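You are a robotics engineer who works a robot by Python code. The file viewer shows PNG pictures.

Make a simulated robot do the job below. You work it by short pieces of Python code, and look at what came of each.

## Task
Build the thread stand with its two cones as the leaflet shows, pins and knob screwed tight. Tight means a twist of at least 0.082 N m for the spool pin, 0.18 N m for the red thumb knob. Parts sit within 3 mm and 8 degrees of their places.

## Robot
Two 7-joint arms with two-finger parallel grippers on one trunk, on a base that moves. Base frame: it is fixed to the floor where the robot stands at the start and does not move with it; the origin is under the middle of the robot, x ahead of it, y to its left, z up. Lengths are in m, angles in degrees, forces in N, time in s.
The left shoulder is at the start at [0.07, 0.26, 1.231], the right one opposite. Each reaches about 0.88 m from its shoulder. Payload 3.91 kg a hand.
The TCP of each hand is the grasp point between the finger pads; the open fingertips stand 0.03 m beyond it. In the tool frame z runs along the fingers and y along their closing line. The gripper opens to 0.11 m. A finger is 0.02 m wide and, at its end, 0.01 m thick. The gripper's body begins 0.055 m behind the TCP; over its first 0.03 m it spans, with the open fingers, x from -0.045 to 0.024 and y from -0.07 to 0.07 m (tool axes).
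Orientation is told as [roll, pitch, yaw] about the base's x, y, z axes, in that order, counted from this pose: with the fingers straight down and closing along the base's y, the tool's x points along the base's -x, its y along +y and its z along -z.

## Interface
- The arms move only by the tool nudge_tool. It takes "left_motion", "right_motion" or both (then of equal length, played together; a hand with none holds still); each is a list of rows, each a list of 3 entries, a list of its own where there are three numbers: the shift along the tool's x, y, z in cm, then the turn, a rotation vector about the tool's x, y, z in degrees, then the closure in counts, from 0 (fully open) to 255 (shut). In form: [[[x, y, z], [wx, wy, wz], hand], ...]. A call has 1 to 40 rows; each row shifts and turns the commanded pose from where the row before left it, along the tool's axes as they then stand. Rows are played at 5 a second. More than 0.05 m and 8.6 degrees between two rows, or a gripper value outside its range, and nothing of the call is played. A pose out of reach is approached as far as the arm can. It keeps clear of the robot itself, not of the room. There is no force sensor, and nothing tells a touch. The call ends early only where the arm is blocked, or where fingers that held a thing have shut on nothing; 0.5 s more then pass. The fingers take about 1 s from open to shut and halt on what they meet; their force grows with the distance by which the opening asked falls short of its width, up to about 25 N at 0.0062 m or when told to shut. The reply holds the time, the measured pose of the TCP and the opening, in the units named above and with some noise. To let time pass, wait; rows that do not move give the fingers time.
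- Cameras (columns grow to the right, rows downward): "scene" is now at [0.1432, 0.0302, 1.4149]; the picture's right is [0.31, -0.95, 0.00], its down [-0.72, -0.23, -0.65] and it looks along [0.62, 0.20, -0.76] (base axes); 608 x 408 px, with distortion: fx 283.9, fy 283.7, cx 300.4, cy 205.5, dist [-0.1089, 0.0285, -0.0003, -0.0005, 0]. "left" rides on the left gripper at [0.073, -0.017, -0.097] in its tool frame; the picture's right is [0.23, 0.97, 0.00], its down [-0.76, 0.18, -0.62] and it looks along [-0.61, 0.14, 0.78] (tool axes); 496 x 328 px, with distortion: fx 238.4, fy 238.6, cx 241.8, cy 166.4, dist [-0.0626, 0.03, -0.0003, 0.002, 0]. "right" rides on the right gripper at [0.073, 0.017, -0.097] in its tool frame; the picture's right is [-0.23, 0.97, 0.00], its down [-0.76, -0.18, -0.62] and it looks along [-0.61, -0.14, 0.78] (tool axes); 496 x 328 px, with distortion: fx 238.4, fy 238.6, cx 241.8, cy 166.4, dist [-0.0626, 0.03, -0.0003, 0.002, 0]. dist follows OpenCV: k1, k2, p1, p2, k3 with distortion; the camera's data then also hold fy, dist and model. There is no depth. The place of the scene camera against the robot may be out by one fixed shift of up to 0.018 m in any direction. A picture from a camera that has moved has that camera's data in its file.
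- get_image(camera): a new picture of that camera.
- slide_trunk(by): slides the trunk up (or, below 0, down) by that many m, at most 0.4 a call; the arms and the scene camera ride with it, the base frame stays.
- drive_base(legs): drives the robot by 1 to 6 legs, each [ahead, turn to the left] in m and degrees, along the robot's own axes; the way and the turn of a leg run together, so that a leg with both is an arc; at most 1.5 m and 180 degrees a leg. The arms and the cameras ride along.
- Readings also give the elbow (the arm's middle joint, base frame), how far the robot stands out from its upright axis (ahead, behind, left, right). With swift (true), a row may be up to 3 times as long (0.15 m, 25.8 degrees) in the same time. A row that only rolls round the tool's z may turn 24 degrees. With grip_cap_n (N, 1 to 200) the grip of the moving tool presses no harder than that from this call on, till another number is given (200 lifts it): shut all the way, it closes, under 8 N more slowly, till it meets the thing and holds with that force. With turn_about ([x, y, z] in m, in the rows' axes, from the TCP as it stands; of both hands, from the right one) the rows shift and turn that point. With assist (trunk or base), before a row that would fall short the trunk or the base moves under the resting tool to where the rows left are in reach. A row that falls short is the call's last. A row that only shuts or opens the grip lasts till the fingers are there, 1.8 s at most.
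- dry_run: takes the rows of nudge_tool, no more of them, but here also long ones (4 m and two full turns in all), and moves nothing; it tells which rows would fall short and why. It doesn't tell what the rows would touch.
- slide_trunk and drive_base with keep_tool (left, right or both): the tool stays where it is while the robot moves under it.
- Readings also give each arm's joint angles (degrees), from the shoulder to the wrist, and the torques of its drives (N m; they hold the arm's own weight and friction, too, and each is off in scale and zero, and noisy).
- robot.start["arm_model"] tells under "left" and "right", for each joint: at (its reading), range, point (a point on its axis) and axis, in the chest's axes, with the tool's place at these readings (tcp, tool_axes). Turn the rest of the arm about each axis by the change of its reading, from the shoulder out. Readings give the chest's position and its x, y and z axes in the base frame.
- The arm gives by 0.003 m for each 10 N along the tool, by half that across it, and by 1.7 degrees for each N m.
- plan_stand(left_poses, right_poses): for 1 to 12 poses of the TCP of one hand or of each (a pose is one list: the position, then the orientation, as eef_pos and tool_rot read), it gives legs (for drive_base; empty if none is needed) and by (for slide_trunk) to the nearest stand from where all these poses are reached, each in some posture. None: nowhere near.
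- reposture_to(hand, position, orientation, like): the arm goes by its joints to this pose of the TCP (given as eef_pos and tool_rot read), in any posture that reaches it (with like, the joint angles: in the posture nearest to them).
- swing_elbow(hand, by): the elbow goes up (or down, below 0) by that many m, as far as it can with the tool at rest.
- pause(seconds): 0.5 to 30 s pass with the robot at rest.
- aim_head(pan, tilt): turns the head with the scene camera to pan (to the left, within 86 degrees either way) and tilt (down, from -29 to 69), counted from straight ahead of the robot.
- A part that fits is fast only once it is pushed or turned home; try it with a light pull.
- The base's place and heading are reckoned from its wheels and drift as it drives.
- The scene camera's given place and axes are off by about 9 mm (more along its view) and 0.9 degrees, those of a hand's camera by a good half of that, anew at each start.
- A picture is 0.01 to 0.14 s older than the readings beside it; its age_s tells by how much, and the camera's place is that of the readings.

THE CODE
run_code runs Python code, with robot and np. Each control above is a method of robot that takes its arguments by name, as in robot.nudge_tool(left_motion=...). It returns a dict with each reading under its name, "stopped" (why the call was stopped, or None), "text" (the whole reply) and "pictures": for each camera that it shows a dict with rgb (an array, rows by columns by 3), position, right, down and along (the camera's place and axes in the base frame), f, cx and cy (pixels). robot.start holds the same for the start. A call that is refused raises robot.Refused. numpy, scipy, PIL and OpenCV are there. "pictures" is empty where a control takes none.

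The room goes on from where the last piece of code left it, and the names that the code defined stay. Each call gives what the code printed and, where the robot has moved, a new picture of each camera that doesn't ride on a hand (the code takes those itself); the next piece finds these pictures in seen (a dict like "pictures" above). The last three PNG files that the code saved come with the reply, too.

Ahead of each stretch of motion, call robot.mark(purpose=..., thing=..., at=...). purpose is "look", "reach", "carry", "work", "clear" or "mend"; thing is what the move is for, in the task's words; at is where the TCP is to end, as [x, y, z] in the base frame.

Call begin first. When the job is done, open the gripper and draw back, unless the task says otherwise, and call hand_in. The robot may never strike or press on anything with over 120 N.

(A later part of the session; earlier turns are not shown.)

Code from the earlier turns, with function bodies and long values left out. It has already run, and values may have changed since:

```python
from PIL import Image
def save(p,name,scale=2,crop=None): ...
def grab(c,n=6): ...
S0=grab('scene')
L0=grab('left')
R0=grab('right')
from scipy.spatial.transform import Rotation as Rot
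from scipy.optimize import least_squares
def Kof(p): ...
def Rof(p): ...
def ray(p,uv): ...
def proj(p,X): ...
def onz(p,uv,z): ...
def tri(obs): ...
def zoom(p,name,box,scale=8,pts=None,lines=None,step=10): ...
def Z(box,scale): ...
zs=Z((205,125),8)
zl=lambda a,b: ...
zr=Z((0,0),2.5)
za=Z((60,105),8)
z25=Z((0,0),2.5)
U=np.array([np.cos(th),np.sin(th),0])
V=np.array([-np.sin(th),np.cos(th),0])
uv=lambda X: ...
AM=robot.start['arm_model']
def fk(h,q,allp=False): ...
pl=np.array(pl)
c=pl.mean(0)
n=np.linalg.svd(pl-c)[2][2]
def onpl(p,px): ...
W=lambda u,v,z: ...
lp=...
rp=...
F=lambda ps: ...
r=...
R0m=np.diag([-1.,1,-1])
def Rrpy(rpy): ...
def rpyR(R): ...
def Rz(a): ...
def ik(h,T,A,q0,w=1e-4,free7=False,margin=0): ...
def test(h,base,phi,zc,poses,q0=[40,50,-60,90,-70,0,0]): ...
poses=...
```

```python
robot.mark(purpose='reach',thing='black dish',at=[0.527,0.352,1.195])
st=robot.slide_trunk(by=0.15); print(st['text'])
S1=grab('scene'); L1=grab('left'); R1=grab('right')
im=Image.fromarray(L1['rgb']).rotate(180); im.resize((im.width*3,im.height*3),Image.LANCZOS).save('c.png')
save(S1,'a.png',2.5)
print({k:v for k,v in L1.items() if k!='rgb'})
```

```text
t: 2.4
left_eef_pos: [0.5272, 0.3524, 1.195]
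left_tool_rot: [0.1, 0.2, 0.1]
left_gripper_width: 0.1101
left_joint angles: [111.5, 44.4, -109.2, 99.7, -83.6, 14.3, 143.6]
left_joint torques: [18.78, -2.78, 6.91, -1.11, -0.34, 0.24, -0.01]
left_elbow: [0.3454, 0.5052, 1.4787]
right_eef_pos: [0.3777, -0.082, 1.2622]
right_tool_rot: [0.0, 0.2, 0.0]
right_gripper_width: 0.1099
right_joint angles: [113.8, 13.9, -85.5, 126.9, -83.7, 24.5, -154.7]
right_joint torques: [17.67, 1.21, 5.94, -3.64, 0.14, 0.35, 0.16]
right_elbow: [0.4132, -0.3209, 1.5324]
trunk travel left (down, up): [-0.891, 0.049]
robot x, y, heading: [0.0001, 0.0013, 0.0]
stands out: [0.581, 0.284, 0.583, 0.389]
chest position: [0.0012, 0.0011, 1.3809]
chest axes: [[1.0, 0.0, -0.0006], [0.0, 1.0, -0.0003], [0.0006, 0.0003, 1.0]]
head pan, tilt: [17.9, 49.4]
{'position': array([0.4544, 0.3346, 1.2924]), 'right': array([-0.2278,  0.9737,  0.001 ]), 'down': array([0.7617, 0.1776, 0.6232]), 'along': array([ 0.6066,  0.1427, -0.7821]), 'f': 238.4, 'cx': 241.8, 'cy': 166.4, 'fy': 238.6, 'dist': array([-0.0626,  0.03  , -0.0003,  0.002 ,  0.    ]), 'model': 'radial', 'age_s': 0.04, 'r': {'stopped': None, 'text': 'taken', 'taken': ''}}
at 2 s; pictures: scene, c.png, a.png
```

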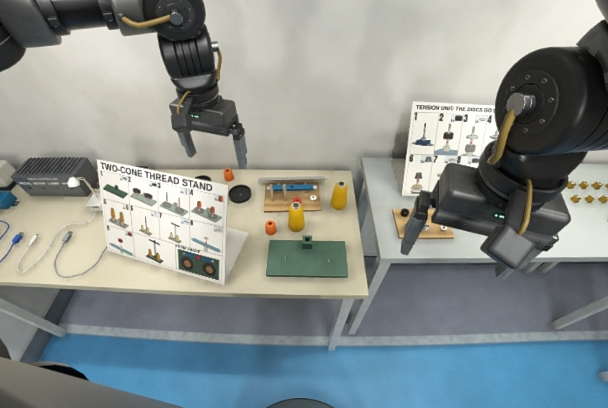

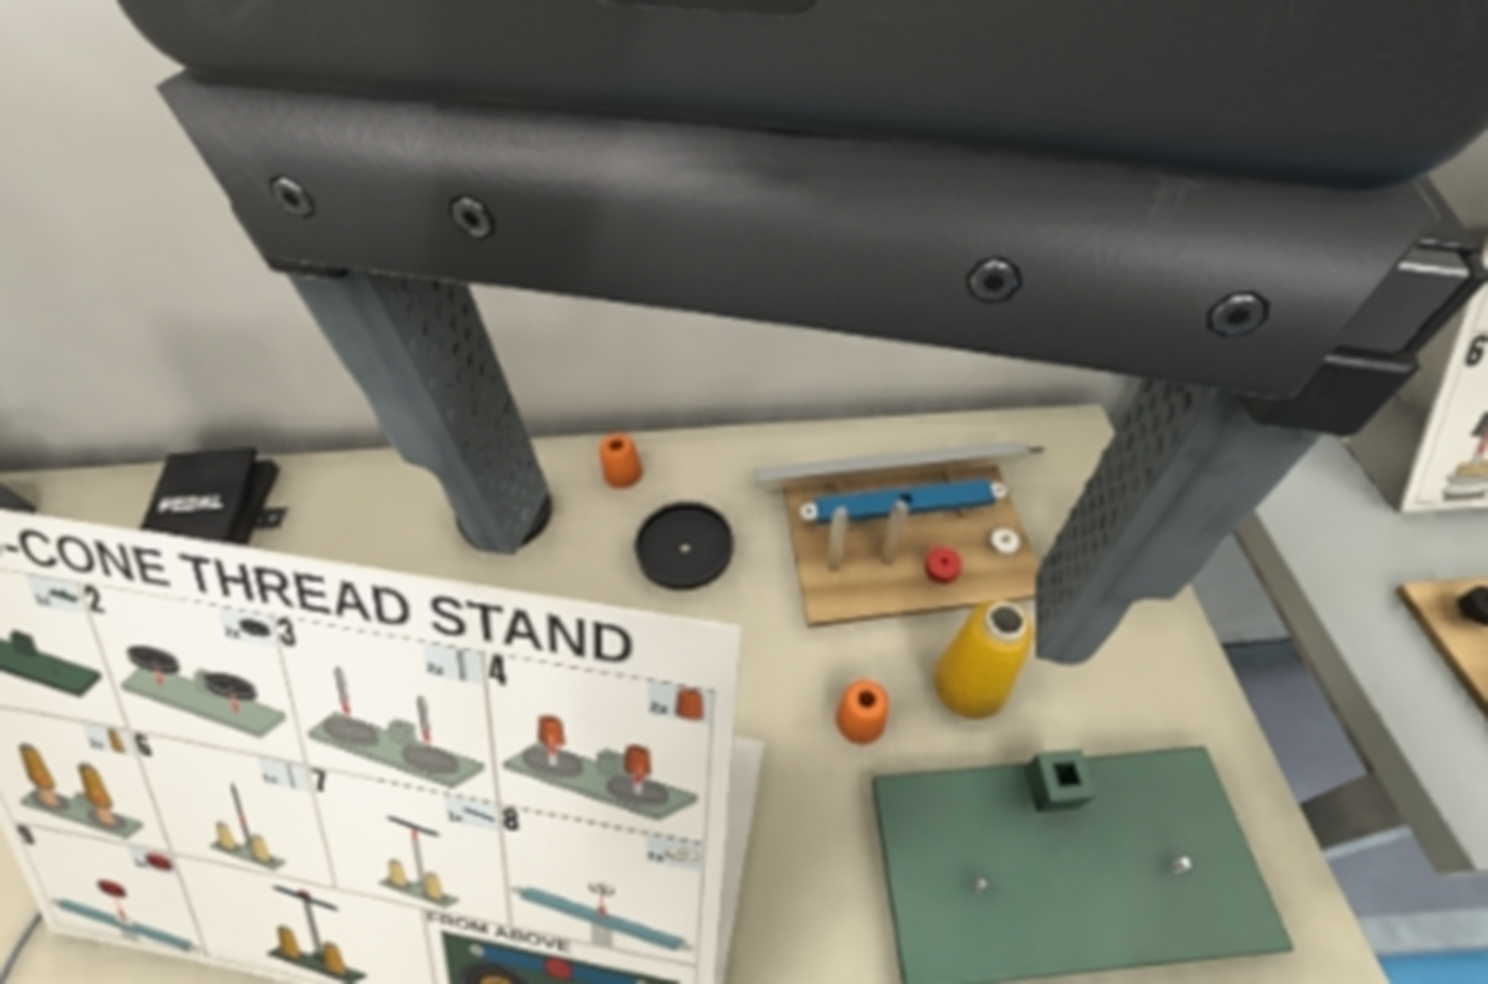

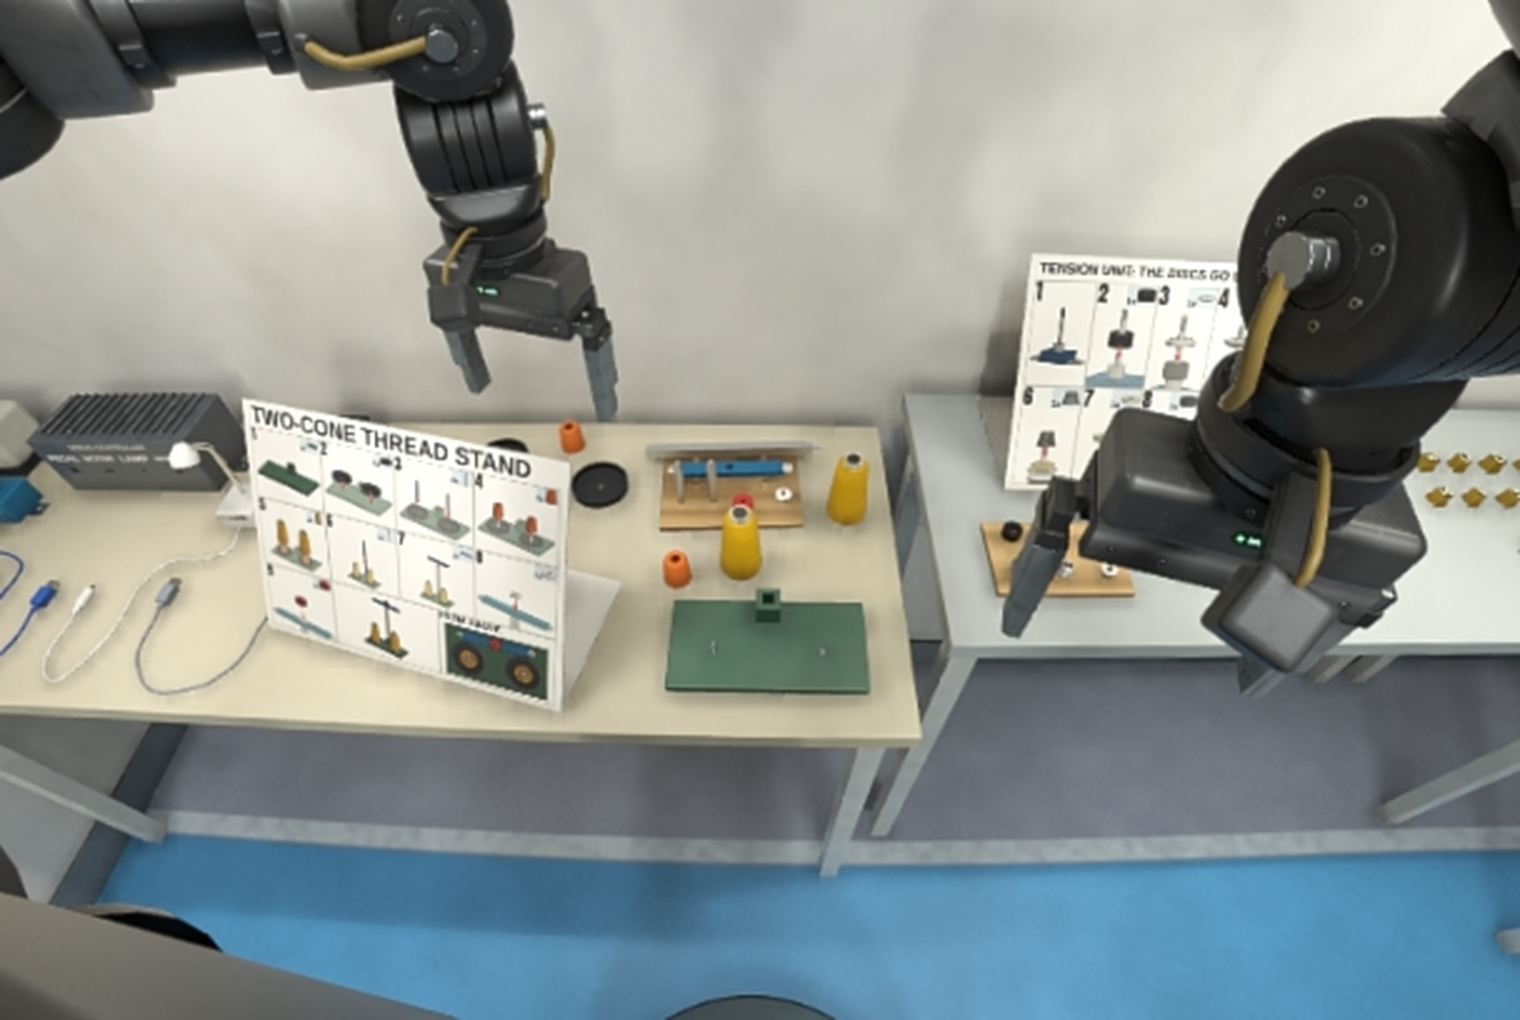

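```python
for n,px in dict(dish2=zl(504,522),dish1=zl(684,547),or2=zl(622,470),or1=zl(862,718),c1=zl(972,682)).items():
    print(n,uv(onz(L1,px,.777)))
print('leafTR',[ (uv(x) if i==0 else x) for i,x in enumerate(tri([(L0,zl(721,326)),(L1,zl(740,627)),(S1,z25(570,462))]))])
print('leafTL',[ (uv(x) if i==0 else x) for i,x in enumerate(tri([(S0,za(55,70)),(S1,z25(243,399))]))])
print('leaf2TL',[ (uv(x) if i==0 else x) for i,x in enumerate(tri([(S0,z25(1069,130)),(S1,z25(1031,254))]))])
print('leaf2BL',[ (uv(x) if i==0 else x) for i,x in enumerate(tri([(S0,z25(1037,402)),(S1,z25(1006,488))]))])
print('tab2NL',[ (uv(x) if i==0 else x) for i,x in enumerate(tri([(S0,z25(985,567)),(S1,z25(953,645))]))])
print('tabNR',[ (uv(x) if i==0 else x) for i,x in enumerate(tri([(S0,zs(1397,1160)),(S1,z25(921,738)),(R0,zr(697,268))]))])
for i in range(5):
    p=robot.get_image(camera='right')['pictures']['right']; print(p['position'],p['along'],p['right'])
```

```text
dish2 [0.92  0.375 0.777]
dish1 [0.881 0.216 0.777]
or2 [0.972 0.272 0.777]
or1 [0.719 0.088 0.777]
c1 [ 0.739 -0.     0.777]
leafTR [array([0.668, 0.175, 1.037]), [[-0.6, 2.9], [0.2, 0.9], [-0.1, 1.1]]]
leafTL [array([0.748, 0.567, 1.067]), [[0.1, -0.0], [-0.1, 0.0]]]
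leaf2TL [array([ 0.936, -0.359,  1.133]), [[-0.3, -0.1], [0.3, 0.1]]]
leaf2BL [array([ 0.785, -0.356,  0.875]), [[0.4, 0.1], [-0.3, -0.1]]]
tab2NL [array([ 0.556, -0.246,  0.857]), [[0.2, 0.1], [-0.1, -0.1]]]
tabNR [array([ 0.442, -0.191,  0.852]), [[0.3, -0.5], [-0.8, 1.4], [-0.2, 1.8]]]
[ 0.3055 -0.0647  1.3608] [ 0.606  -0.1421 -0.7826] [ 0.2274  0.9738 -0.0009]
[ 0.3055 -0.0647  1.3608] [ 0.606  -0.1421 -0.7826] [ 0.2274  0.9738 -0.0009]
[ 0.3055 -0.0647  1.3608] [ 0.606  -0.1421 -0.7826] [ 0.2274  0.9738 -0.0009]
[ 0.3055 -0.0647  1.3608] [ 0.606  -0.1421 -0.7826] [ 0.2274  0.9738 -0.0009]
[ 0.3055 -0.0647  1.3608] [ 0.606  -0.1421 -0.7826] [ 0.2274  0.9738 -0.0009]
at 2 s; pictures: none, as the robot has not moved
```

```python
print('wall',uv(onz(S0,z25(1050,633),0)),uv(onz(R0,zr(500,462),0)))
print('basefront',tri([(S0,z25(750,985)),(S1,z25(750,996))]))
for z in (.2,.3):
    print([onz(S0,z25(*p),z) for p in [(750,985),(645,1018),(858,1018)]])
import inspect
def seg_d(a,b,c,d):
    t=np.linspace(0,1,30)[:,None]; A=a+(b-a)*t; B=c+(d-c)*t
    return np.linalg.norm(A[:,None]-B[None],axis=2).min()
LT0,LT1=np.array([.65,.175,1.062]),np.array([.748,.567,1.065])
poses=dict(studL=([.6,.04,.82],[0,0,0]),studR=([.6,-.106,.82],[0,0,0]),studRhi=([.6,-.106,1.0],[0,0,0]),studLhi=([.6,.04,1.0],[0,0,0]),dish=([.881,.216,.805],[0,0,0]),dish2=([.92,.375,.805],[0,0,0]),or2=([.972,.272,.82],[0,0,0]),pin=([.857,.09,.86],[0,0,0]),c2=([.841,-.158,.88],[0,0,0]),top=([.657,-.037,1.12],[0,0,0]),bar=([.9,.02,.825],[0,0,0]),washer=([.86,-.063,.82],[0,0,0]))
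test('left',(.348,.118),-23,1.38,poses,q0=[50,60,-80,80,-70,0,0]); print()
test('right',(.348,.118),-23,1.38,poses,q0=[50,60,-80,80,-70,0,0])
```

```text
wall [ 0.993 -0.715 -0.   ] [ 1.077 -0.984  0.   ]
basefront (array([0.2522, 0.0686, 0.2815]), [[-0.1, 0.0], [0.1, -0.0]])
[array([0.2602, 0.0711, 0.2   ]), array([0.1711, 0.2024, 0.2   ]), array([ 0.266 , -0.0919,  0.2   ])]
[array([0.2505, 0.0678, 0.3   ]), array([0.1688, 0.1882, 0.3   ]), array([ 0.2559, -0.0818,  0.3   ])]
   studL [  46.    3. -102.   96.  -81.  -45.  207.] 0.0 [0.76 0.22 1.11]
   studR [ 36. -15. -76.  60. -81. -58. 176.] 0.0 [0.67 0.13 1.1 ]
   studRhi [  79.  -20. -104.   95.  -81.  -11.  228.] 0.0 [0.76 0.05 1.31]
   studLhi [  80.   -8. -110.  128.  -81.  -19.  249.] 0.0 [0.82 0.11 1.31]
   dish [ 39.  35. -63.  78. -71. -37. 139.] 0.0 [0.79 0.43 1.14]
   dish2 [ 32.  50. -56.  73. -65. -27. 119.] 0.0 [0.76 0.52 1.17]
   or2 [ 44.  36. -58.  59. -70. -30. 120.] 0.0 [0.81 0.43 1.16]
   pin [ 52.  22. -75.  79. -81. -34. 162.] 0.0 [0.82 0.32 1.16]
   c2 [ 47. -19. -28.  31. -40. -77.  95.] 0.0 [0.71 0.1  1.16]
   top [ 97.  -6. -96. 118. -81.   3. 236.] 0.0 [0.83 0.12 1.42]
   bar [ 50.   7. -62.  46. -72. -41. 135.] 0.0 [0.8  0.23 1.15]
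   washer [ 50.  -6. -56.  32. -64. -49. 126.] 0.0 [0.76 0.15 1.15]

   studL [  46.   -5. -101.   88.  -81.  -44.  160.] 0.0 [ 0.58 -0.19  1.11]
   studR [ 43.  18. -89.  98. -81. -46. 144.] 0.0 [ 0.51 -0.33  1.11]
   studRhi [  80.   11. -108.  130.  -81.  -20.  186.] 0.0 [ 0.63 -0.33  1.31]
   studLhi [  80.  -14. -108.  119.  -81.  -16.  201.] 0.0 [ 0.68 -0.17  1.31]
   dish [ 35. -20. -70.  47. -32. -50.  81.] 1.157 [ 0.56 -0.09  1.1 ]
   dish2 [ 34. -20. -81.  54. -22. -39.  88.] 2.253 [ 0.55 -0.08  1.1 ]
   or2 [ 41. -20. -76.  47. -29. -38.  87.] 1.889 [ 0.59 -0.09  1.13]
   pin [ 41. -20. -52.  43. -53. -64.  83.] 0.39 [ 0.59 -0.1   1.13]
   c2 [ 61.  -1. -76.  43. -76. -29. 103.] 0.0 [ 0.63 -0.25  1.2 ]
   top [ 97.   0. -96. 125. -81.   2. 192.] 0.0 [ 0.67 -0.27  1.42]
   bar [ 42. -20. -41.  31. -33. -63.  52.] 0.368 [ 0.6  -0.11  1.14]
   washer [ 47. -16. -40.  23. -43. -62.  56.] 0.0 [ 0.61 -0.14  1.15]
at 2 s; pictures: none, as the robot has not moved
```

```python
from scipy.spatial.transform import Slerp
LOG=[]
CAMT={'left':np.array([.0726,-.017,-.0968]),'right':np.array([.0726,.017,-.0968])}
def orth(M):
    a,_,b=np.linalg.svd(M); return a@b
CAMR={'left':orth(np.array([[.2275,.9738,0],[-.7622,.178,-.6224],[-.6061,.1416,.7827]]).T),'right':orth(np.array([[-.2275,.9738,0],[-.7622,-.178,-.6224],[-.6061,-.1416,.7827]]).T)}
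def toolfromcam(h,p):
    R=Rof(p)@CAMR[h].T; return np.array(p['position'])-R@CAMT[h],R
def fkworld(h,s):
    T,A=fk(h,s[h+'_joint angles']); C=orth(np.array(s['chest axes']).T); return C@T+s['chest position'],C@A
def pose(h):
    p=robot.get_image(camera=h)['pictures'][h]
    t1,R1_=toolfromcam(h,p); t2,R2=np.array(st[h+'_eef_pos']),Rrpy(st[h+'_tool_rot'])
    return .75*t1+.25*t2,orth(.6*R1_+.4*R2)
def show(s=None,hs=('left','right')):
    s=s or st
    print('t',s['t'],'stopped',s['stopped'])
    for h in hs:
        print(h,'uvz',np.array([s[h+'_eef_pos']@U,s[h+'_eef_pos']@V,s[h+'_eef_pos'][2]]),'rot',s[h+'_tool_rot'],'w',s[h+'_gripper_width'],'\n  q',s[h+'_joint angles'],'tq',s[h+'_joint torques'],'elb',uv(np.array(s[h+'_elbow'])))
GR={'left':0,'right':0}
def cnt(w): return int(round(np.clip(255*(1-w/.11),0,255)))
def path(p0,Ra,wps,v=.035,w=7.,blend=.04,ease=3):
    # wps: list of (pos,R); corners are rounded; returns poses per row
    P=[p0]+[np.array(a[0],float) for a in wps]; Rs=[Ra]+[a[1] for a in wps]
    d=[max(np.linalg.norm(P[i+1]-P[i])/v,np.degrees(Rot.from_matrix(Rs[i].T@Rs[i+1]).magnitude())/w,1e-3) for i in range(len(wps))]
    s=np.r_[0,np.cumsum(d)]; L=s[-1]; sl=Slerp(s,Rot.from_matrix(Rs)); P=np.array(P)
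    e=min(ease,np.sqrt(L*ease)); Tt=L+ease if L>ease else 2*e; n=max(int(np.ceil(Tt)),2)
    tt=np.linspace(0,Tt,2001); vv=np.minimum(np.minimum(tt,Tt-tt)/e,1); ss=np.cumsum(vv); ss=ss/ss[-1]*L
    out=[]
    for k in range(1,n+1):
        x=min(np.interp(k/n*Tt,tt,ss),L); b=min(blend/v,x,L-x); xs=np.clip(np.linspace(x-b,x+b,15),0,L)
        out.append((np.array([np.interp(xs,s,P[:,j]).mean() for j in range(3)]),sl(xs).mean().as_matrix(),x/L))
    return out
def rows_of(p0,Ra,ps,g0,g1,gspan=(0,.6)):
    rows=[]; p,R=p0,Ra
    for q,Q,f in ps:
        g=g0+(g1-g0)*np.clip((f-gspan[0])/max(gspan[1]-gspan[0],1e-6),0,1)
        rows.append([[float(x) for x in R.T@(q-p)*100],[float(x) for x in Rot.from_matrix(R.T@Q).as_rotvec(degrees=True)],int(round(g))]); p,R=q,Q
    return rows
def play(h,rows,**kw):
    global st
    for i in range(0,len(rows),40):
        st=robot.nudge_tool(**{h+'_motion':rows[i:i+40]},**kw); LOG.append({k:v for k,v in st.items() if k!='pictures'})
        GR[h]=rows[min(i+39,len(rows)-1)][2]
        if st['stopped']: print('STOPPED',st['text']); return False
    return True
def go(h,wps,grip=None,dry=False,gspan=(0,.6),check=True,**kw):
    p0,Ra=pose(h); rows=rows_of(p0,Ra,path(p0,Ra,wps,**kw),GR[h],GR[h] if grip is None else grip,gspan)
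    if check or dry:
        r=robot.dry_run(**{h+'_motion':rows[:40]})
        if dry or 'every row is in reach' not in r['text']:
            print('DRY',len(rows),r['text'])
            if not dry: raise Exception('not in reach')
            return
    return play(h,rows)
def Ry(yaw,tilt=0):  # fingers down, yaw counted in table axes
    return Rz(18+yaw)@Rot.from_euler('y',-tilt,degrees=True).as_matrix()@R0m
def mark(p,t,at): robot.mark(purpose=p,thing=t,at=[float(x) for x in at])
mark('reach','black dish',W(.86,.216,1.195))
go('left',[([.445,.275,1.195],Rrpy([0,0,0]))]); show()
st=robot.drive_base(legs=[[0,36.7],[0.366,0],[0,-38.7]]); print(st['text'])
```

```text
t 4.3 stopped None
left uvz [0.5077 0.1251 1.1958] rot [0.1, 0.1, 0.2] w 0.1101 
  q [121.2, 39.6, -118.9, 124.6, -70.1, 14.9, 171.6] tq [15.47, -2.14, 5.42, -1.15, -0.21, 0.09, 0.04] elb [0.475 0.347 1.528]
right uvz [ 0.3334 -0.1948  1.2627] rot [0.0, 0.1, 0.0] w 0.1099 
  q [113.7, 13.9, -85.5, 126.9, -83.6, 24.4, -154.7] tq [17.35, 0.53, 5.76, -3.26, 0.18, 0.35, 0.18] elb [ 0.294 -0.433  1.532]
t: 10.4
left_eef_pos: [0.7542, 0.4737, 1.1951]
left_tool_rot: [0.0, -0.1, -2.1]
left_gripper_width: 0.1101
left_joint angles: [121.1, 39.7, -118.7, 124.6, -70.2, 14.9, 171.6]
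left_joint torques: [16.46, -1.95, 5.15, -1.28, -0.11, 0.13, -0.05]
left_elbow: [0.6602, 0.6842, 1.5284]
right_eef_pos: [0.6752, 0.1193, 1.2644]
right_tool_rot: [0.0, -0.1, -2.3]
right_gripper_width: 0.1099
right_joint angles: [113.7, 14.0, -85.5, 127.0, -83.7, 24.4, -154.7]
right_joint torques: [17.54, 0.26, 5.39, -3.36, 0.11, 0.31, 0.21]
right_elbow: [0.7, -0.1215, 1.5344]
trunk travel left (down, up): [-0.892, 0.048]
robot x, y, heading: [0.3028, 0.2174, -2.2]
stands out: [0.491, 0.284, 0.56, 0.389]
chest position: [0.3006, 0.2164, 1.3817]
chest axes: [[0.9993, -0.0385, 0.0001], [0.0385, 0.9993, -0.0008], [-0.0001, 0.0008, 1.0]]
head pan, tilt: [17.9, 49.4]
at 10 s; pictures: scene
```

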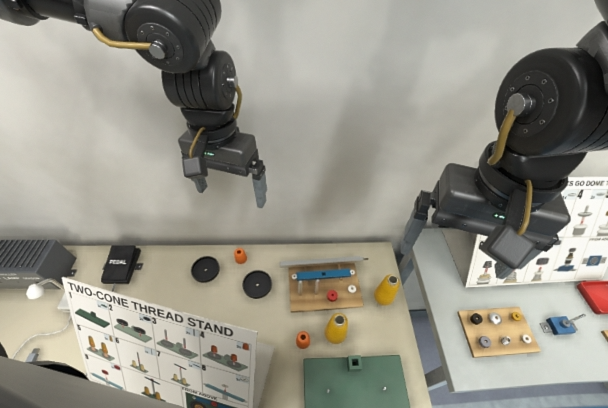

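```python
S2=grab('scene'); L2a=grab('left'); R2a=grab('right')
mark('look','thread stand',st['left_eef_pos'])
st=robot.aim_head(pan=5,tilt=66)
S3=grab('scene'); L2=grab('left'); R2=grab('right')
zoom(L2,'a.png',(0,0,496,328),3,step=20); zoom(R2,'b.png',(0,0,496,328),3,step=20); zoom(S3,'c.png',(100,100,400,380),4,step=20)
for a in (L2a,L2,R2a,R2): print(a['position'],a['along'],a['right'])
```

```text
[0.6806 0.4613 1.2915] [ 0.6117  0.1185 -0.7822] [-0.1912  0.9816 -0.0008]
[0.6807 0.4609 1.2915] [ 0.6115  0.1192 -0.7823] [-0.1916  0.9815 -0.0003]
[0.6036 0.1402 1.36  ] [ 0.6002 -0.165  -0.7826] [ 0.265   0.9643 -0.0001]
[0.604  0.1397 1.36  ] [ 0.6002 -0.1643 -0.7828] [0.2645 0.9644 0.0003]
at 12 s; pictures: scene, a.png, b.png, c.png
```

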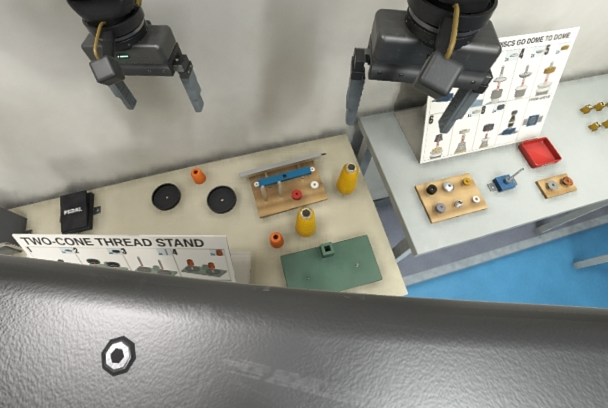

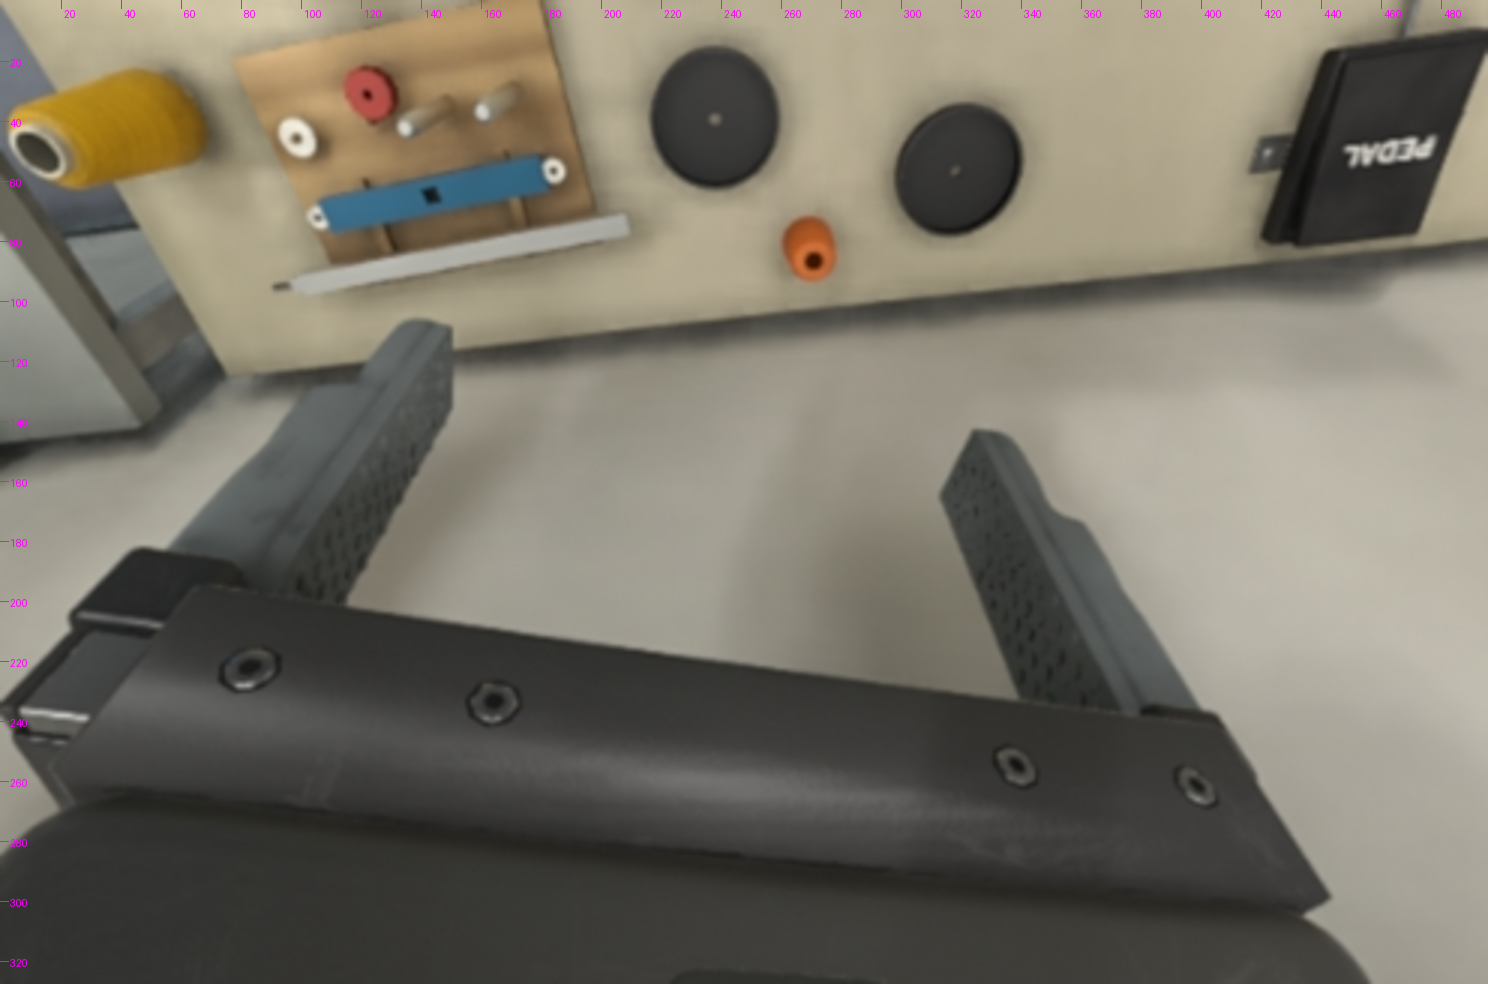

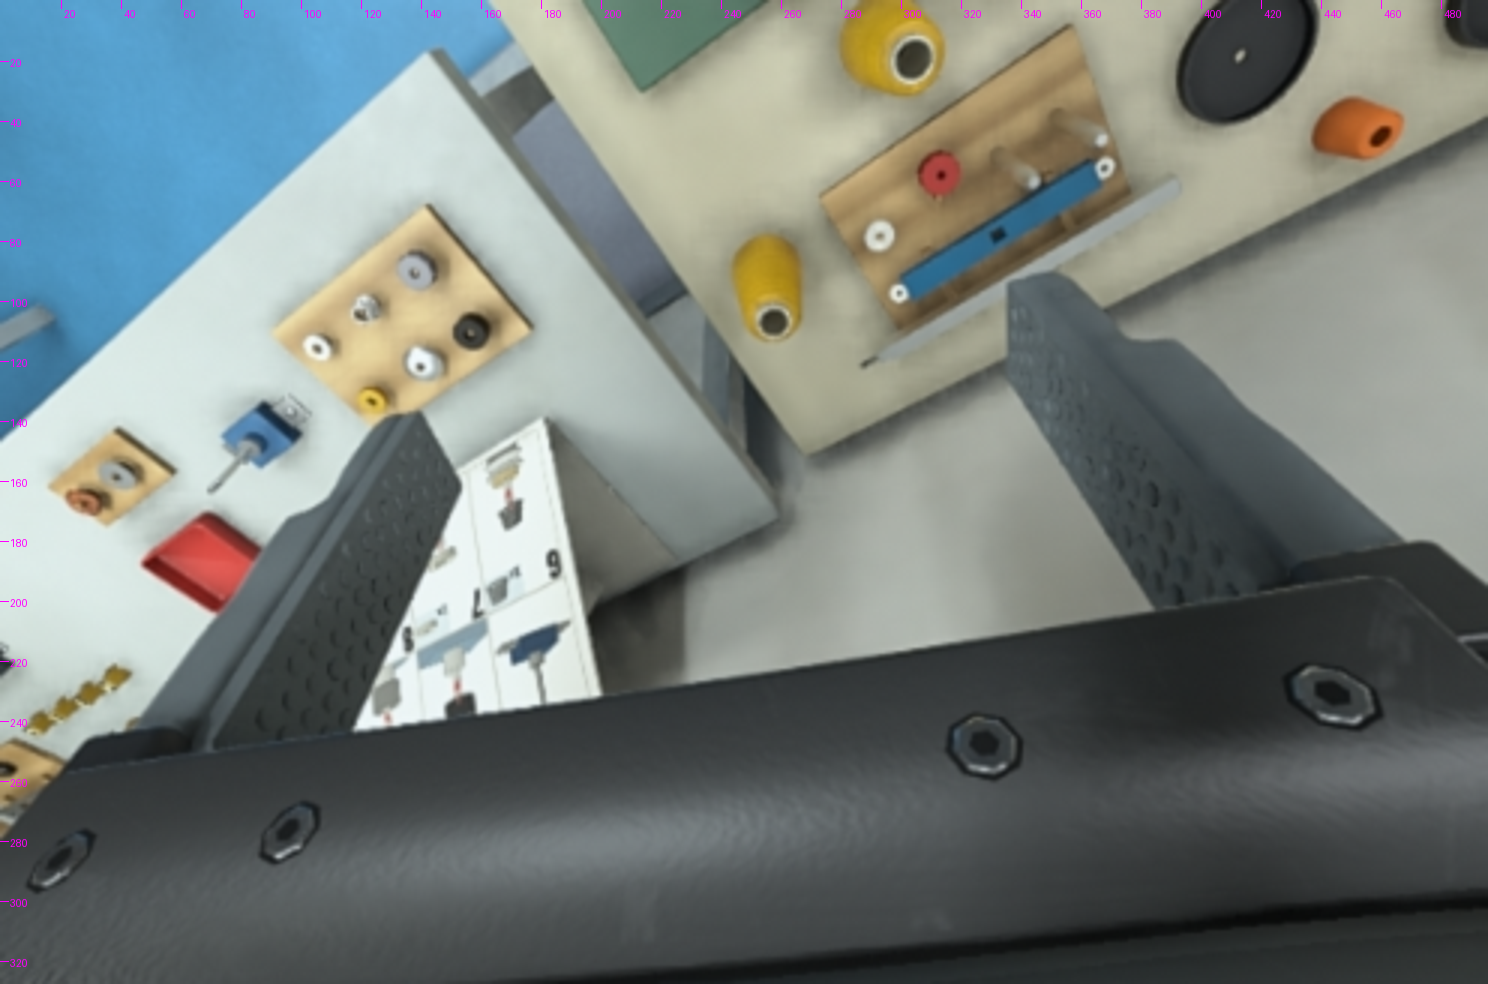

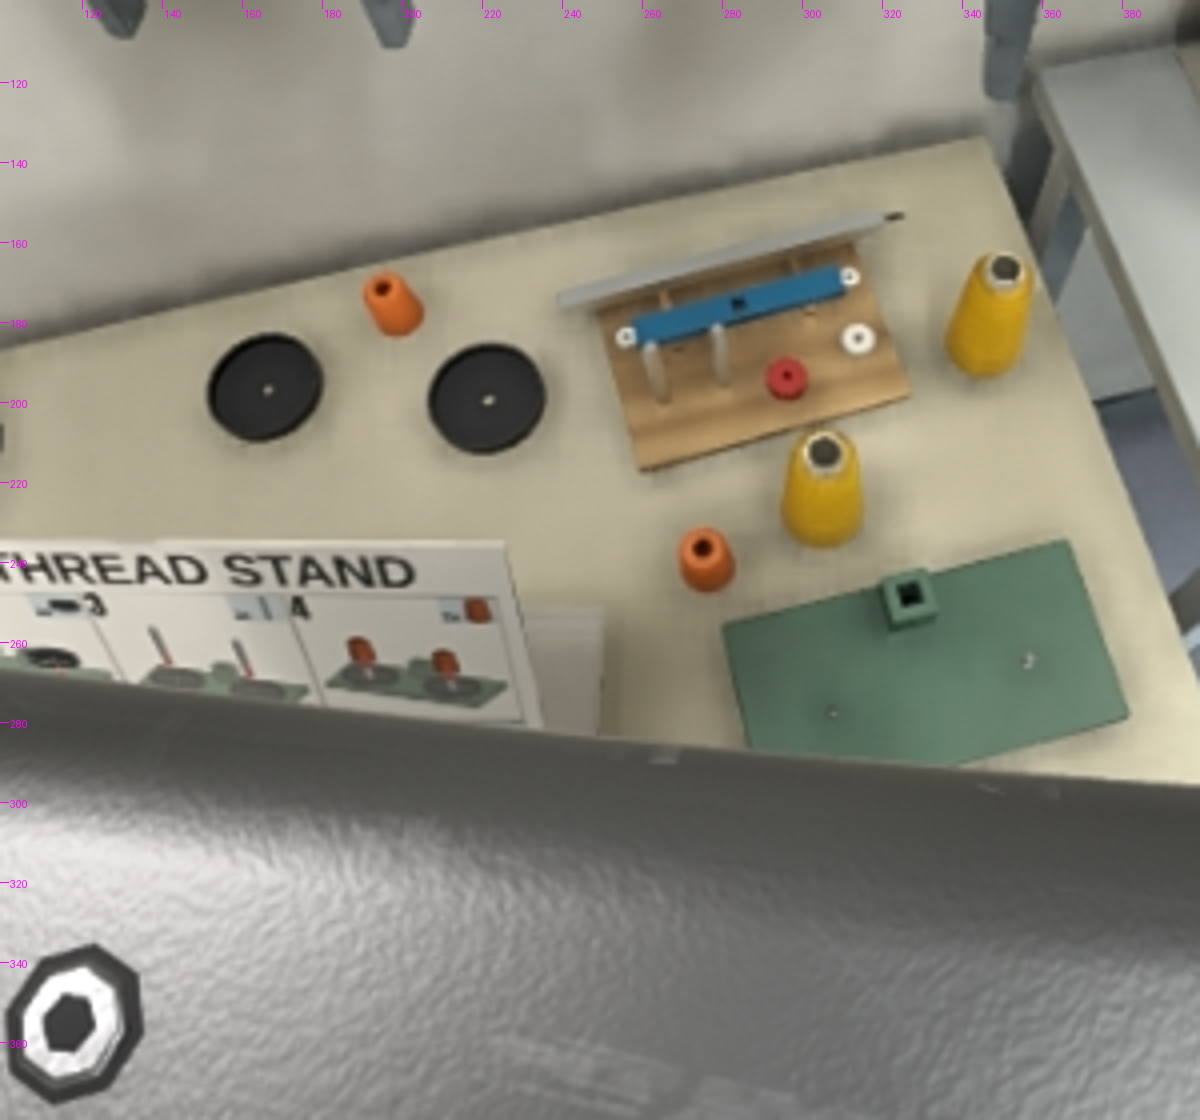

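```python
from scipy.ndimage import map_coordinates, gaussian_filter
def samp(p,xy,order=3):
    im=p['rgb'].astype(float); xy=np.asarray(xy)
    return np.stack([map_coordinates(im[...,c],[xy[...,1],xy[...,0]],order=order,mode='nearest') for c in range(3)],-1)
def blob(p,g,r,n=32):
    # centre of a small round feature from its edge at about r px
    c=np.array(g,float); a=np.linspace(0,2*np.pi,n,endpoint=False); D=np.stack([np.cos(a),np.sin(a)],1)
    for it in range(3):
        rr=np.arange(max(.3,r*.45),r*1.5+.6,.1)
        I=samp(p,c+D[:,None]*rr[None,:,None]); G=np.linalg.norm(np.gradient(I,axis=1),axis=2)
        e=rr[G.argmax(1)]
        A=np.stack([np.ones(n),D[:,0],D[:,1],np.cos(2*a),np.sin(2*a)],1)
        s=least_squares(lambda x:A@x-e,[r,0,0,0,0],loss='soft_l1',f_scale=.2).x
        c=c+s[1:3]
    return c,s[0]
z3=Z((0,0),3); z4=Z((100,100),4)
VIEW={'S0':('scene',S0,0),'S1':('scene',S1,0),'L0':('left',L0,0),'L1':('left',L1,0),'R0':('right',R0,0),'S3':('scene',S3,1),'L2':('left',L2,1),'R2':('right',R2,1)}
raw={'L2':dict(d1=(z3(715,119),2),d2=(z3(955,171),1.8),or2=(z3(814,261),3),knob=(z3(367,95),1.8),wash=(z3(297,138),6.5),eyeL=(z3(554,171),1.5),eyeR=(z3(318,216),1.5),barh=(z3(431,195),3),c2=(z3(39,153),7),tabFR=(z3(229,377),0),brdNR=(z3(233,61),0)),
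'R2':dict(d1=(z3(1240,56),2),or2=(z3(1380,135),3.3),knob=(z3(941,175),1.7),wash=(z3(879,236),5),eyeL=(z3(1105,167),1.3),eyeR=(z3(899,293),1.2),barh=(z3(998,235),2.5),c2=(z3(773,321),4.5),c1=(z3(913,59),6.3),tabFR=(z3(807,456),0),brdNR=(z3(820,198),0),brdNL=(z3(1072,25),0),FR=(z3(641,92),0)),
'S3':dict(d1=(z4(489,400),1.4),d2=(z4(268,390),1.4),or2=(z4(382,288),2),knob=(z4(787,376),1.3),wash=(z4(858,338),4),eyeL=(z4(626,337),1),eyeR=(z4(850,276),1),barh=(z4(739,303),2),c2=(z4(1005,268),3.5),c1=(z4(824,453),4),or1=(z4(703,548),2.3),sock=(z4(909,594),3),tabFR=(z4(985,136),0),brdNR=(z4(911,394),0),brdNL=(z4(640,469),0),FR=(z4(1068,539),0),FL=(z4(722,627),0),NR=(z4(1129,716),0)),
'L1':dict(d1=(zl(685,548),1.5),or2=(zl(616,445),2),knob=(zl(944,562),1.3),wash=(zl(1004,541),4.5),eyeL=(zl(809,511),1.1),eyeR=(zl(998,490),1),c1=(zl(1006,621),5.3),or1=(zl(866,698),2.7),sock=(zl(1067,773),4.3),tabFR=(zl(1101,405),0),brdNL=(zl(808,621),0),FR=(zl(1204,746),0),FL=(zl(874,777),0),NR=(zl(1293,948),0)),
'L0':dict(knob=(zl(988,439),1.4),wash=(zl(1062,418),5.3),eyeL=(zl(818,383),1.2),or1=(zl(897,592),3.5),sock=(zl(1170,683),5.3),brdNL=(zl(818,512),0),FR=(zl(1338,658),0),FL=(zl(908,695),0),NL=(zl(959,972),0)),
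'R0':dict(or1=(zr(1168,347),3.3),FL=(zr(1141,287),0),FR=(zr(841,407),0),NL=(zr(1139,139),0),NR=(zr(796,298),0)),
'S0':dict(d1=(zs(222,306),1),or2=(zs(115,105),1.5),wash=(zs(879,326),3.3),barh=(zs(686,238),1.5),c2=(zs(1135,171),2.8),c1=(zs(722,343),3),or1=(zs(485,528),2),sock=(zs(828,660),2.5),tabFR=(zs(1212,122),0),FL=(zs(484,680),0),FR=(zs(1168,690),0),NL=(zs(444,975),0),NR=(zs(1207,985),0))}
OBS={}
for v,d in raw.items():
    for n,(g,r) in d.items():
        if r>0:
            c,rr=blob(VIEW[v][1],g,r)
            if np.linalg.norm(c-g)>.7: print(v,n,c-g,rr); c=g
            OBS[v,n]=(c,.25)
        else: OBS[v,n]=(g,.5)
def tile(items,name,half=14,scale=12,cols=4):
    ims=[]
    for it in items:
        p,c=it[:2]; x,y=int(round(c[0])),int(round(c[1]))
        zoom(p,'_t.jpg',(x-half,y-half,x+half,y+half),scale,step=5,**(it[2] if len(it)>2 else {})); ims.append(Image.open('_t.jpg').copy())
    s=ims[0].width; out=Image.new('RGB',(s*min(cols,len(ims)),s*((len(ims)-1)//cols+1)))
    for i,im in enumerate(ims): out.paste(im,(s*(i%cols),s*(i//cols)))
    out.save(name)
tile([(L2,(140,122)),(L2,(325,156)),(R0,(140,150)),(R2,(345,108))],'a.png',half=26,scale=13,cols=2)
```

```text
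L2 eyeR [0.7685 0.5391] 1.4943837849905321
S3 eyeL [-0.5186 -0.7527] 1.6687225022500733
S3 eyeR [-0.5825 -0.5432] 1.6763155713179212
S3 barh [0.1285 1.3715] 2.2186985756705364
L1 eyeL [-0.522   0.9367] 1.833418065986988
L1 eyeR [0.5628 0.5243] 1.8051738471082497
L0 wash [-0.3547 -0.9929] 4.227807811492076
L0 eyeL [-0.3531 -1.1224] 1.534461360805807
S0 wash [-0.871  -0.0441] 2.3896207758877726
S0 sock [0.0431 1.1418] 3.0289577104140806
at 12 s; pictures: a.png
```

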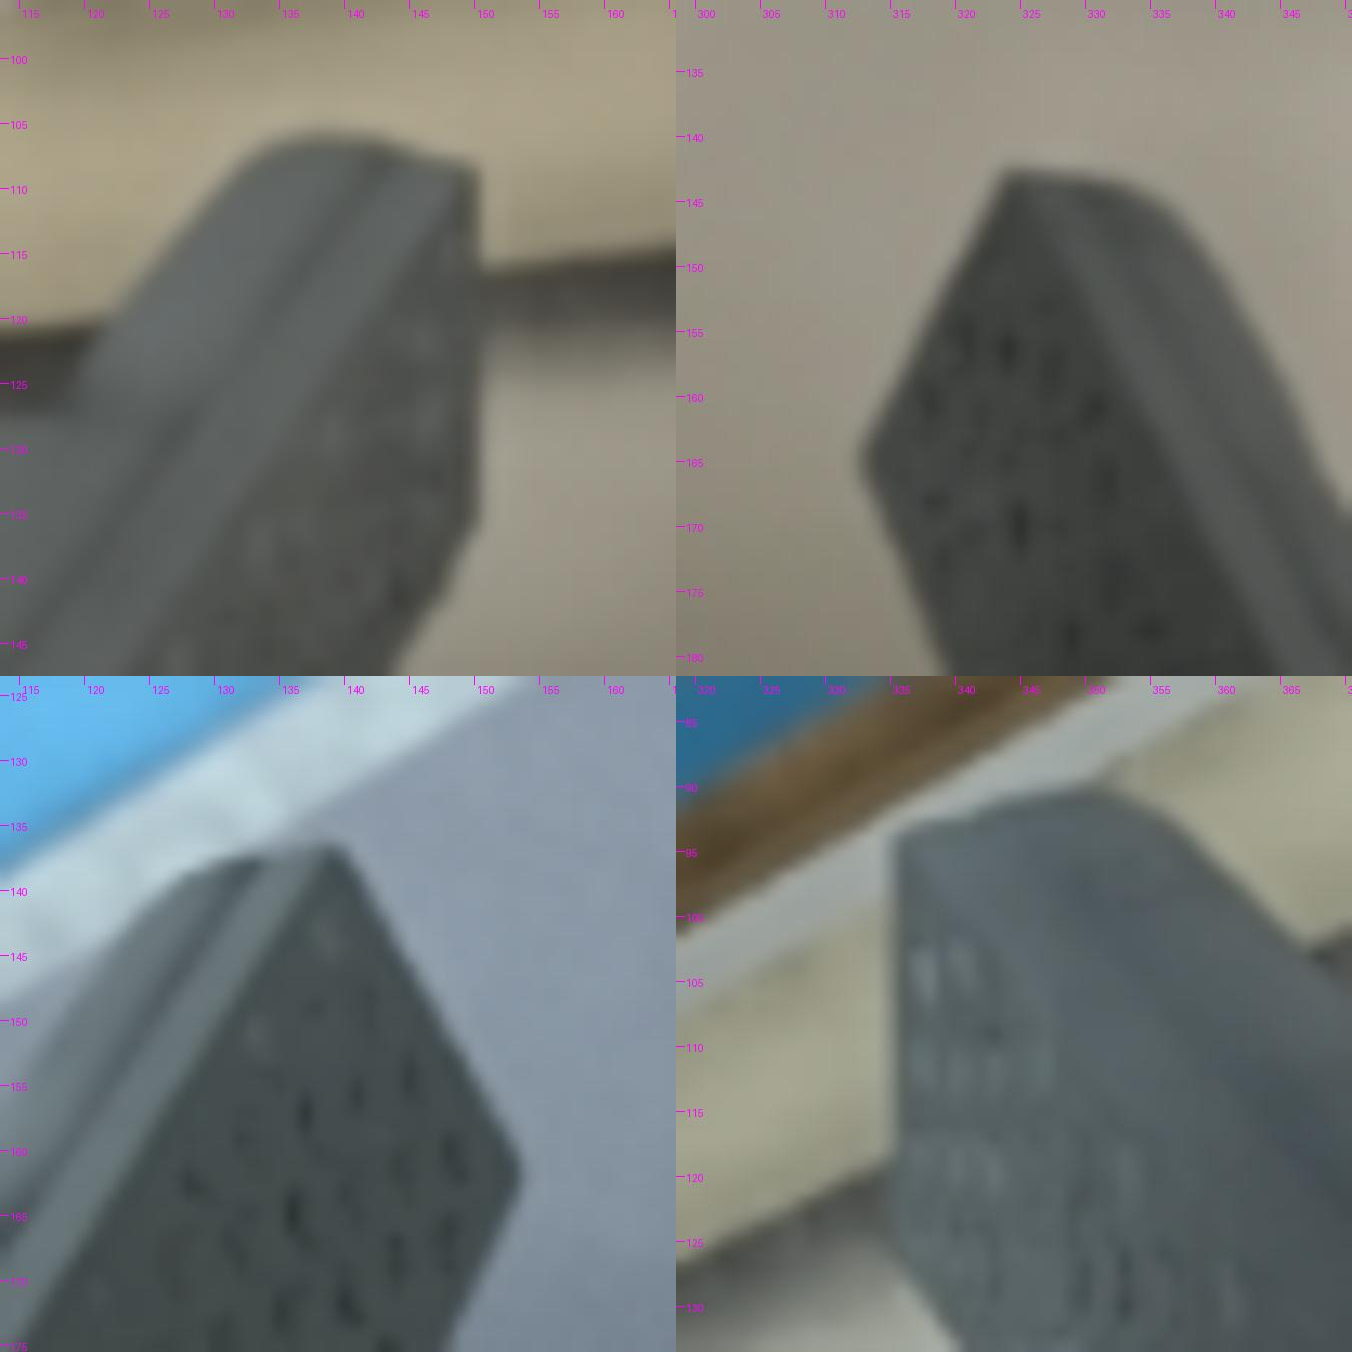

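```python
GOB={'left':dict(p0=(150.3,108.2),p1=(150.4,135.8),p2=(323.5,142.2),p3=(312.4,165.0)),'right':dict(p0=(139.5,136.2),p1=(153.9,161.7),p2=(335.0,93.5),p3=(335.2,126.0))}
for h,p,gs in [('left',L2,[(250,668),(494,703),(1016,766),(1196,786)]),('right',R2,[(60,860),(290,831),(985,745),(1333,695)])]:
    for i,g in enumerate(gs): GOB[h]['s%d'%i]=z3(*g)
def adj(p,d,extra=None):
    q=dict(p); R=Rof(p); pos=np.array(p['position'])+R@d[:3]; R=R@Rot.from_rotvec(d[3:6]).as_matrix()
    if extra is not None:
        E=Rot.from_rotvec(extra[3:6]).as_matrix(); pos=pos+extra[:3]; R=E@R
    q['position']=pos; q['right'],q['down'],q['along']=R.T; return q
def toolcam(h,d,p=None):
    q=dict(p or L0); q['position']=CAMT[h]; q['right'],q['down'],q['along']=CAMR[h].T; return adj(q,d)
CAL={c:np.zeros(6) for c in ('scene','left','right')}; PT={}; EX={}; GP=np.array([.01,.03,.024,-.07,.03,.055]); DR=np.zeros(3)
def BA(verbose=True,skip=()):
    global GP,DR
    views=[v for v in VIEW if v not in skip]
    names=sorted({n for v,n in OBS if sum((w,n) in OBS for w in views)>1})
    for n in names:
        if n not in PT: PT[n]=tri([(adj(VIEW[v][1],CAL[VIEW[v][0]]),OBS[v,n][0]) for v in views if (v,n) in OBS])[0]
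    x0=np.r_[CAL['scene'],CAL['left'],CAL['right'],GP,DR,np.concatenate([EX.get(v,np.zeros(6)) for v in views]),np.concatenate([PT[n] for n in names])]
    nv=len(views); ob={v:([i for i,n in enumerate(names) if (v,n) in OBS]) for v in views}
    ou={v:np.array([OBS[v,names[i]][0] for i in ob[v]]).reshape(-1,2) for v in views}; os_={v:np.array([OBS[v,names[i]][1] for i in ob[v]]).reshape(-1,1) for v in views}
    def un(x): return dict(scene=x[:6],left=x[6:12],right=x[12:18]),x[18:24],x[24:27],x[27:27+6*nv].reshape(-1,6),x[27+6*nv:].reshape(-1,3)
    def f(x,pr=False):
        cal,gp,dr,ex,X=un(x); r=[]
        r.append(cal['scene']/[.007,.007,.012,.012,.012,.012])
        for h in ('left','right'):
            r.append(cal[h]/[.004,.004,.008,.007,.007,.007])
            G=np.array([[gp[0],-.055,gp[1]],[-gp[0],-.055,gp[1]],[gp[0],.055,gp[1]],[-gp[0],.055,gp[1]]]+[[gp[2],y,gp[3]] for y in (-gp[5],-gp[4],gp[4],gp[5])])
            e=proj(toolcam(h,cal[h]),G)-np.array(list(GOB[h].values()))
            if pr: print(h,e.round(1).tolist())
            r.append((e/np.array([.3]*4+[.8]*4)[:,None]).ravel())
        r.append((gp[:2]-[.01,.03])/[.001,.0006]); r.append(dr/[.01,.01,.02])
        for k,v in enumerate(views):
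            c,p,s=VIEW[v]; Y=X[ob[v]]
            if s==0: Y=(Y-[.7,.25,0])@Rz(np.degrees(dr[2])).T+[.7+dr[0],.25+dr[1],0]
            e=proj(adj(p,cal[c],ex[k]),Y)-ou[v]
            if pr: print(v,'rms %.2f'%np.sqrt((e**2).mean()),{names[i]:a.round(1).tolist() for i,a in zip(ob[v],e) if np.abs(a).max()>.7},(ex[k]*1000).round(1))
            r.append((e/os_[v]).ravel()); r.append(ex[k]/[.0003,.0003,.0003,.0008,.0008,.0008])
        return np.concatenate(r)
    s=least_squares(f,x0,loss='soft_l1',f_scale=2,x_scale=.001,max_nfev=30)
    cal,GP,DR,ex,X=un(s.x); CAL.update(cal); PT.update(zip(names,X)); EX.update(zip(views,ex))
    sd=np.sqrt(np.diag(np.linalg.inv(s.jac.T@s.jac))); sc,_,_,_,sX=un(sd)
    if verbose:
        f(s.x,True)
        for c in CAL: print(c,(CAL[c]*1000).round(1),(sc[c]*1000).round(1))
        print('GP',GP,'DR',DR)
        for n,a in zip(names,sX): print(n,uv4(PT[n]),(a*1000).round(1))
uv4=lambda X: np.array([X@U,X@V,X[2]]).round(4)
import time; t=time.time(); BA(); print(time.time()-t)
```

```text
left [[0.0, 0.0], [-0.0, 0.0], [0.4, 0.1], [-0.1, 0.0], [-0.3, 0.1], [-0.0, -0.3], [-0.1, -0.0], [-0.2, -0.1]]
right [[0.0, -0.1], [0.2, 0.1], [0.2, 0.1], [-0.2, -0.3], [-0.1, 0.1], [-0.1, 0.2], [-0.0, 0.0], [-0.2, -0.0]]
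S0 rms 0.18 {} [ 0.   0.   0.1  0.3 -0.6 -0.1]
code14:37: RuntimeWarning: Mean of empty slice.
  if pr: print(v,'rms %.2f'%np.sqrt((e**2).mean()),{names[i]:a.round(1).tolist() for i,a in zip(ob[v],e) if np.abs(a).max()>.7},(ex[k]*1000).round(1))
numpy/_core/_methods.py:144: RuntimeWarning: invalid value encountered in scalar divide
  ret = ret.dtype.type(ret / rcount)
S1 rms nan {} [-0.  0. -0. -0.  0. -0.]
L0 rms 0.08 {} [-0.1  0.2 -0.1  0.5  0.2  0.3]
L1 rms 0.16 {} [-0.1 -0.1 -0.1 -0.3  0.8 -0.4]
R0 rms 0.30 {'NR': [-0.0, 0.7]} [ 0.2 -0.1  0.  -0.4 -0.5 -0.4]
S3 rms 0.12 {} [-0.1 -0.  -0.1 -0.1  0.7  0.2]
L2 rms 0.12 {} [ 0.2 -0.1  0.1 -0.4 -0.8  0. ]
R2 rms 0.15 {} [-0.1  0.1  0.   0.5  0.4  0.2]
scene [-11.1   4.9  26.   -0.5  -3.5   0.1] [2.1 2.4 1.5 3.5 2.8 1.9]
left [ 1.2 -1.4 -6.2 10.7  6.3 12.1] [0.3 0.5 0.5 2.7 1.7 1.3]
right [ 2.5  0.  11.4  3.3  6.2  3. ] [0.2 0.5 0.5 2.6 1.5 1.1]
GP [ 0.0096  0.03    0.023  -0.0628  0.0248  0.0453] DR [-0.0041  0.0031 -0.0006]
FL [0.6649 0.0919 0.7902] [1.3 0.8 1.9]
FR [ 0.6608 -0.1459  0.7886] [1.3 0.9 1.8]
NL [0.5444 0.0946 0.7881] [1.3 1.  1.6]
NR [ 0.5393 -0.1435  0.7886] [1.5 1.1 1.9]
barh [0.8864 0.0253 0.8042] [1.2 0.6 2. ]
brdNL [0.7881 0.1213 0.7851] [1.5 0.9 2.7]
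brdNR [ 0.7951 -0.0772  0.7832] [1.4 1.1 2.7]
c1 [0.7251 0.0077 0.8899] [0.9 0.6 1.6]
c2 [ 0.8186 -0.1395  0.8891] [1.  0.7 1.6]
d1 [0.871  0.2167 0.7798] [1.1 0.8 2.2]
d2 [0.9228 0.375  0.7808] [1.4 1.9 4.3]
eyeL [0.8833 0.1091 0.802 ] [1.1 0.6 1.9]
eyeR [ 0.8886 -0.058   0.8021] [1.3 0.7 2.1]
knob [0.8237 0.0061 0.8005] [1.1 0.6 1.8]
or1 [0.7099 0.092  0.8175] [1.1 0.7 1.7]
or2 [0.9599 0.272  0.8183] [1.2 1.1 2.4]
sock [ 0.6452 -0.0268  0.8226] [1.2 0.8 1.6]
tabFR [ 1.0034 -0.2064  0.7762] [2.3 1.3 3.1]
wash [ 0.8408 -0.0513  0.7961] [1.2 0.7 1.9]
1.4801945686340332
at 12 s; pictures: none, as the robot has not moved
```

```python
def C_(v): c,p,s=VIEW[v]; return adj(p,CAL[c],EX.get(v))
def snap(h,name=None,n=6):
    p=grab(h,n); p['h']=h; p['st']={k:v for k,v in st.items() if k!='pictures'}
    if name: VIEW[name]=(h,p,1)
    return adj(p,CAL[h])
X,e=tri([(C_('S3'),z4(503,541)),(C_('L1'),zl(740,627)),(C_('L0'),zl(721,326))]); print(uv(X),e)
S2c=adj(S2,CAL['scene']); print(uv(onz(C_('S3'),(13,234),X[2])),uv(onz(C_('S3'),z4(503,541),X[2])))
mark('reach','black dish',W(.871,.217,.81))
go('left',[(W(.871,.217,.99),Ry(-90))]); show(hs=['left'])
c=snap('left','L3'); zoom(c,'a.png',(0,0,496,328),3,step=20,pts=np.array(list(PT.values())))
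```

```text
[0.664 0.178 1.035] [[-1.2, 0.7], [-1.2, 1.6], [-1.0, -1.6]]
[0.772 0.586 1.035] [0.664 0.176 1.035]
t 14.6 stopped None
left uvz [0.871  0.215  0.9904] rot [-0.1, 0.1, -72.1] w 0.1101 
  q [92.7, 36.6, -123.7, 111.8, -59.2, -9.3, 92.1] tq [17.58, 0.8, 4.74, 1.52, -0.11, 0.08, 0.09] elb [0.878 0.416 1.376]
at 15 s; pictures: scene, a.png
```

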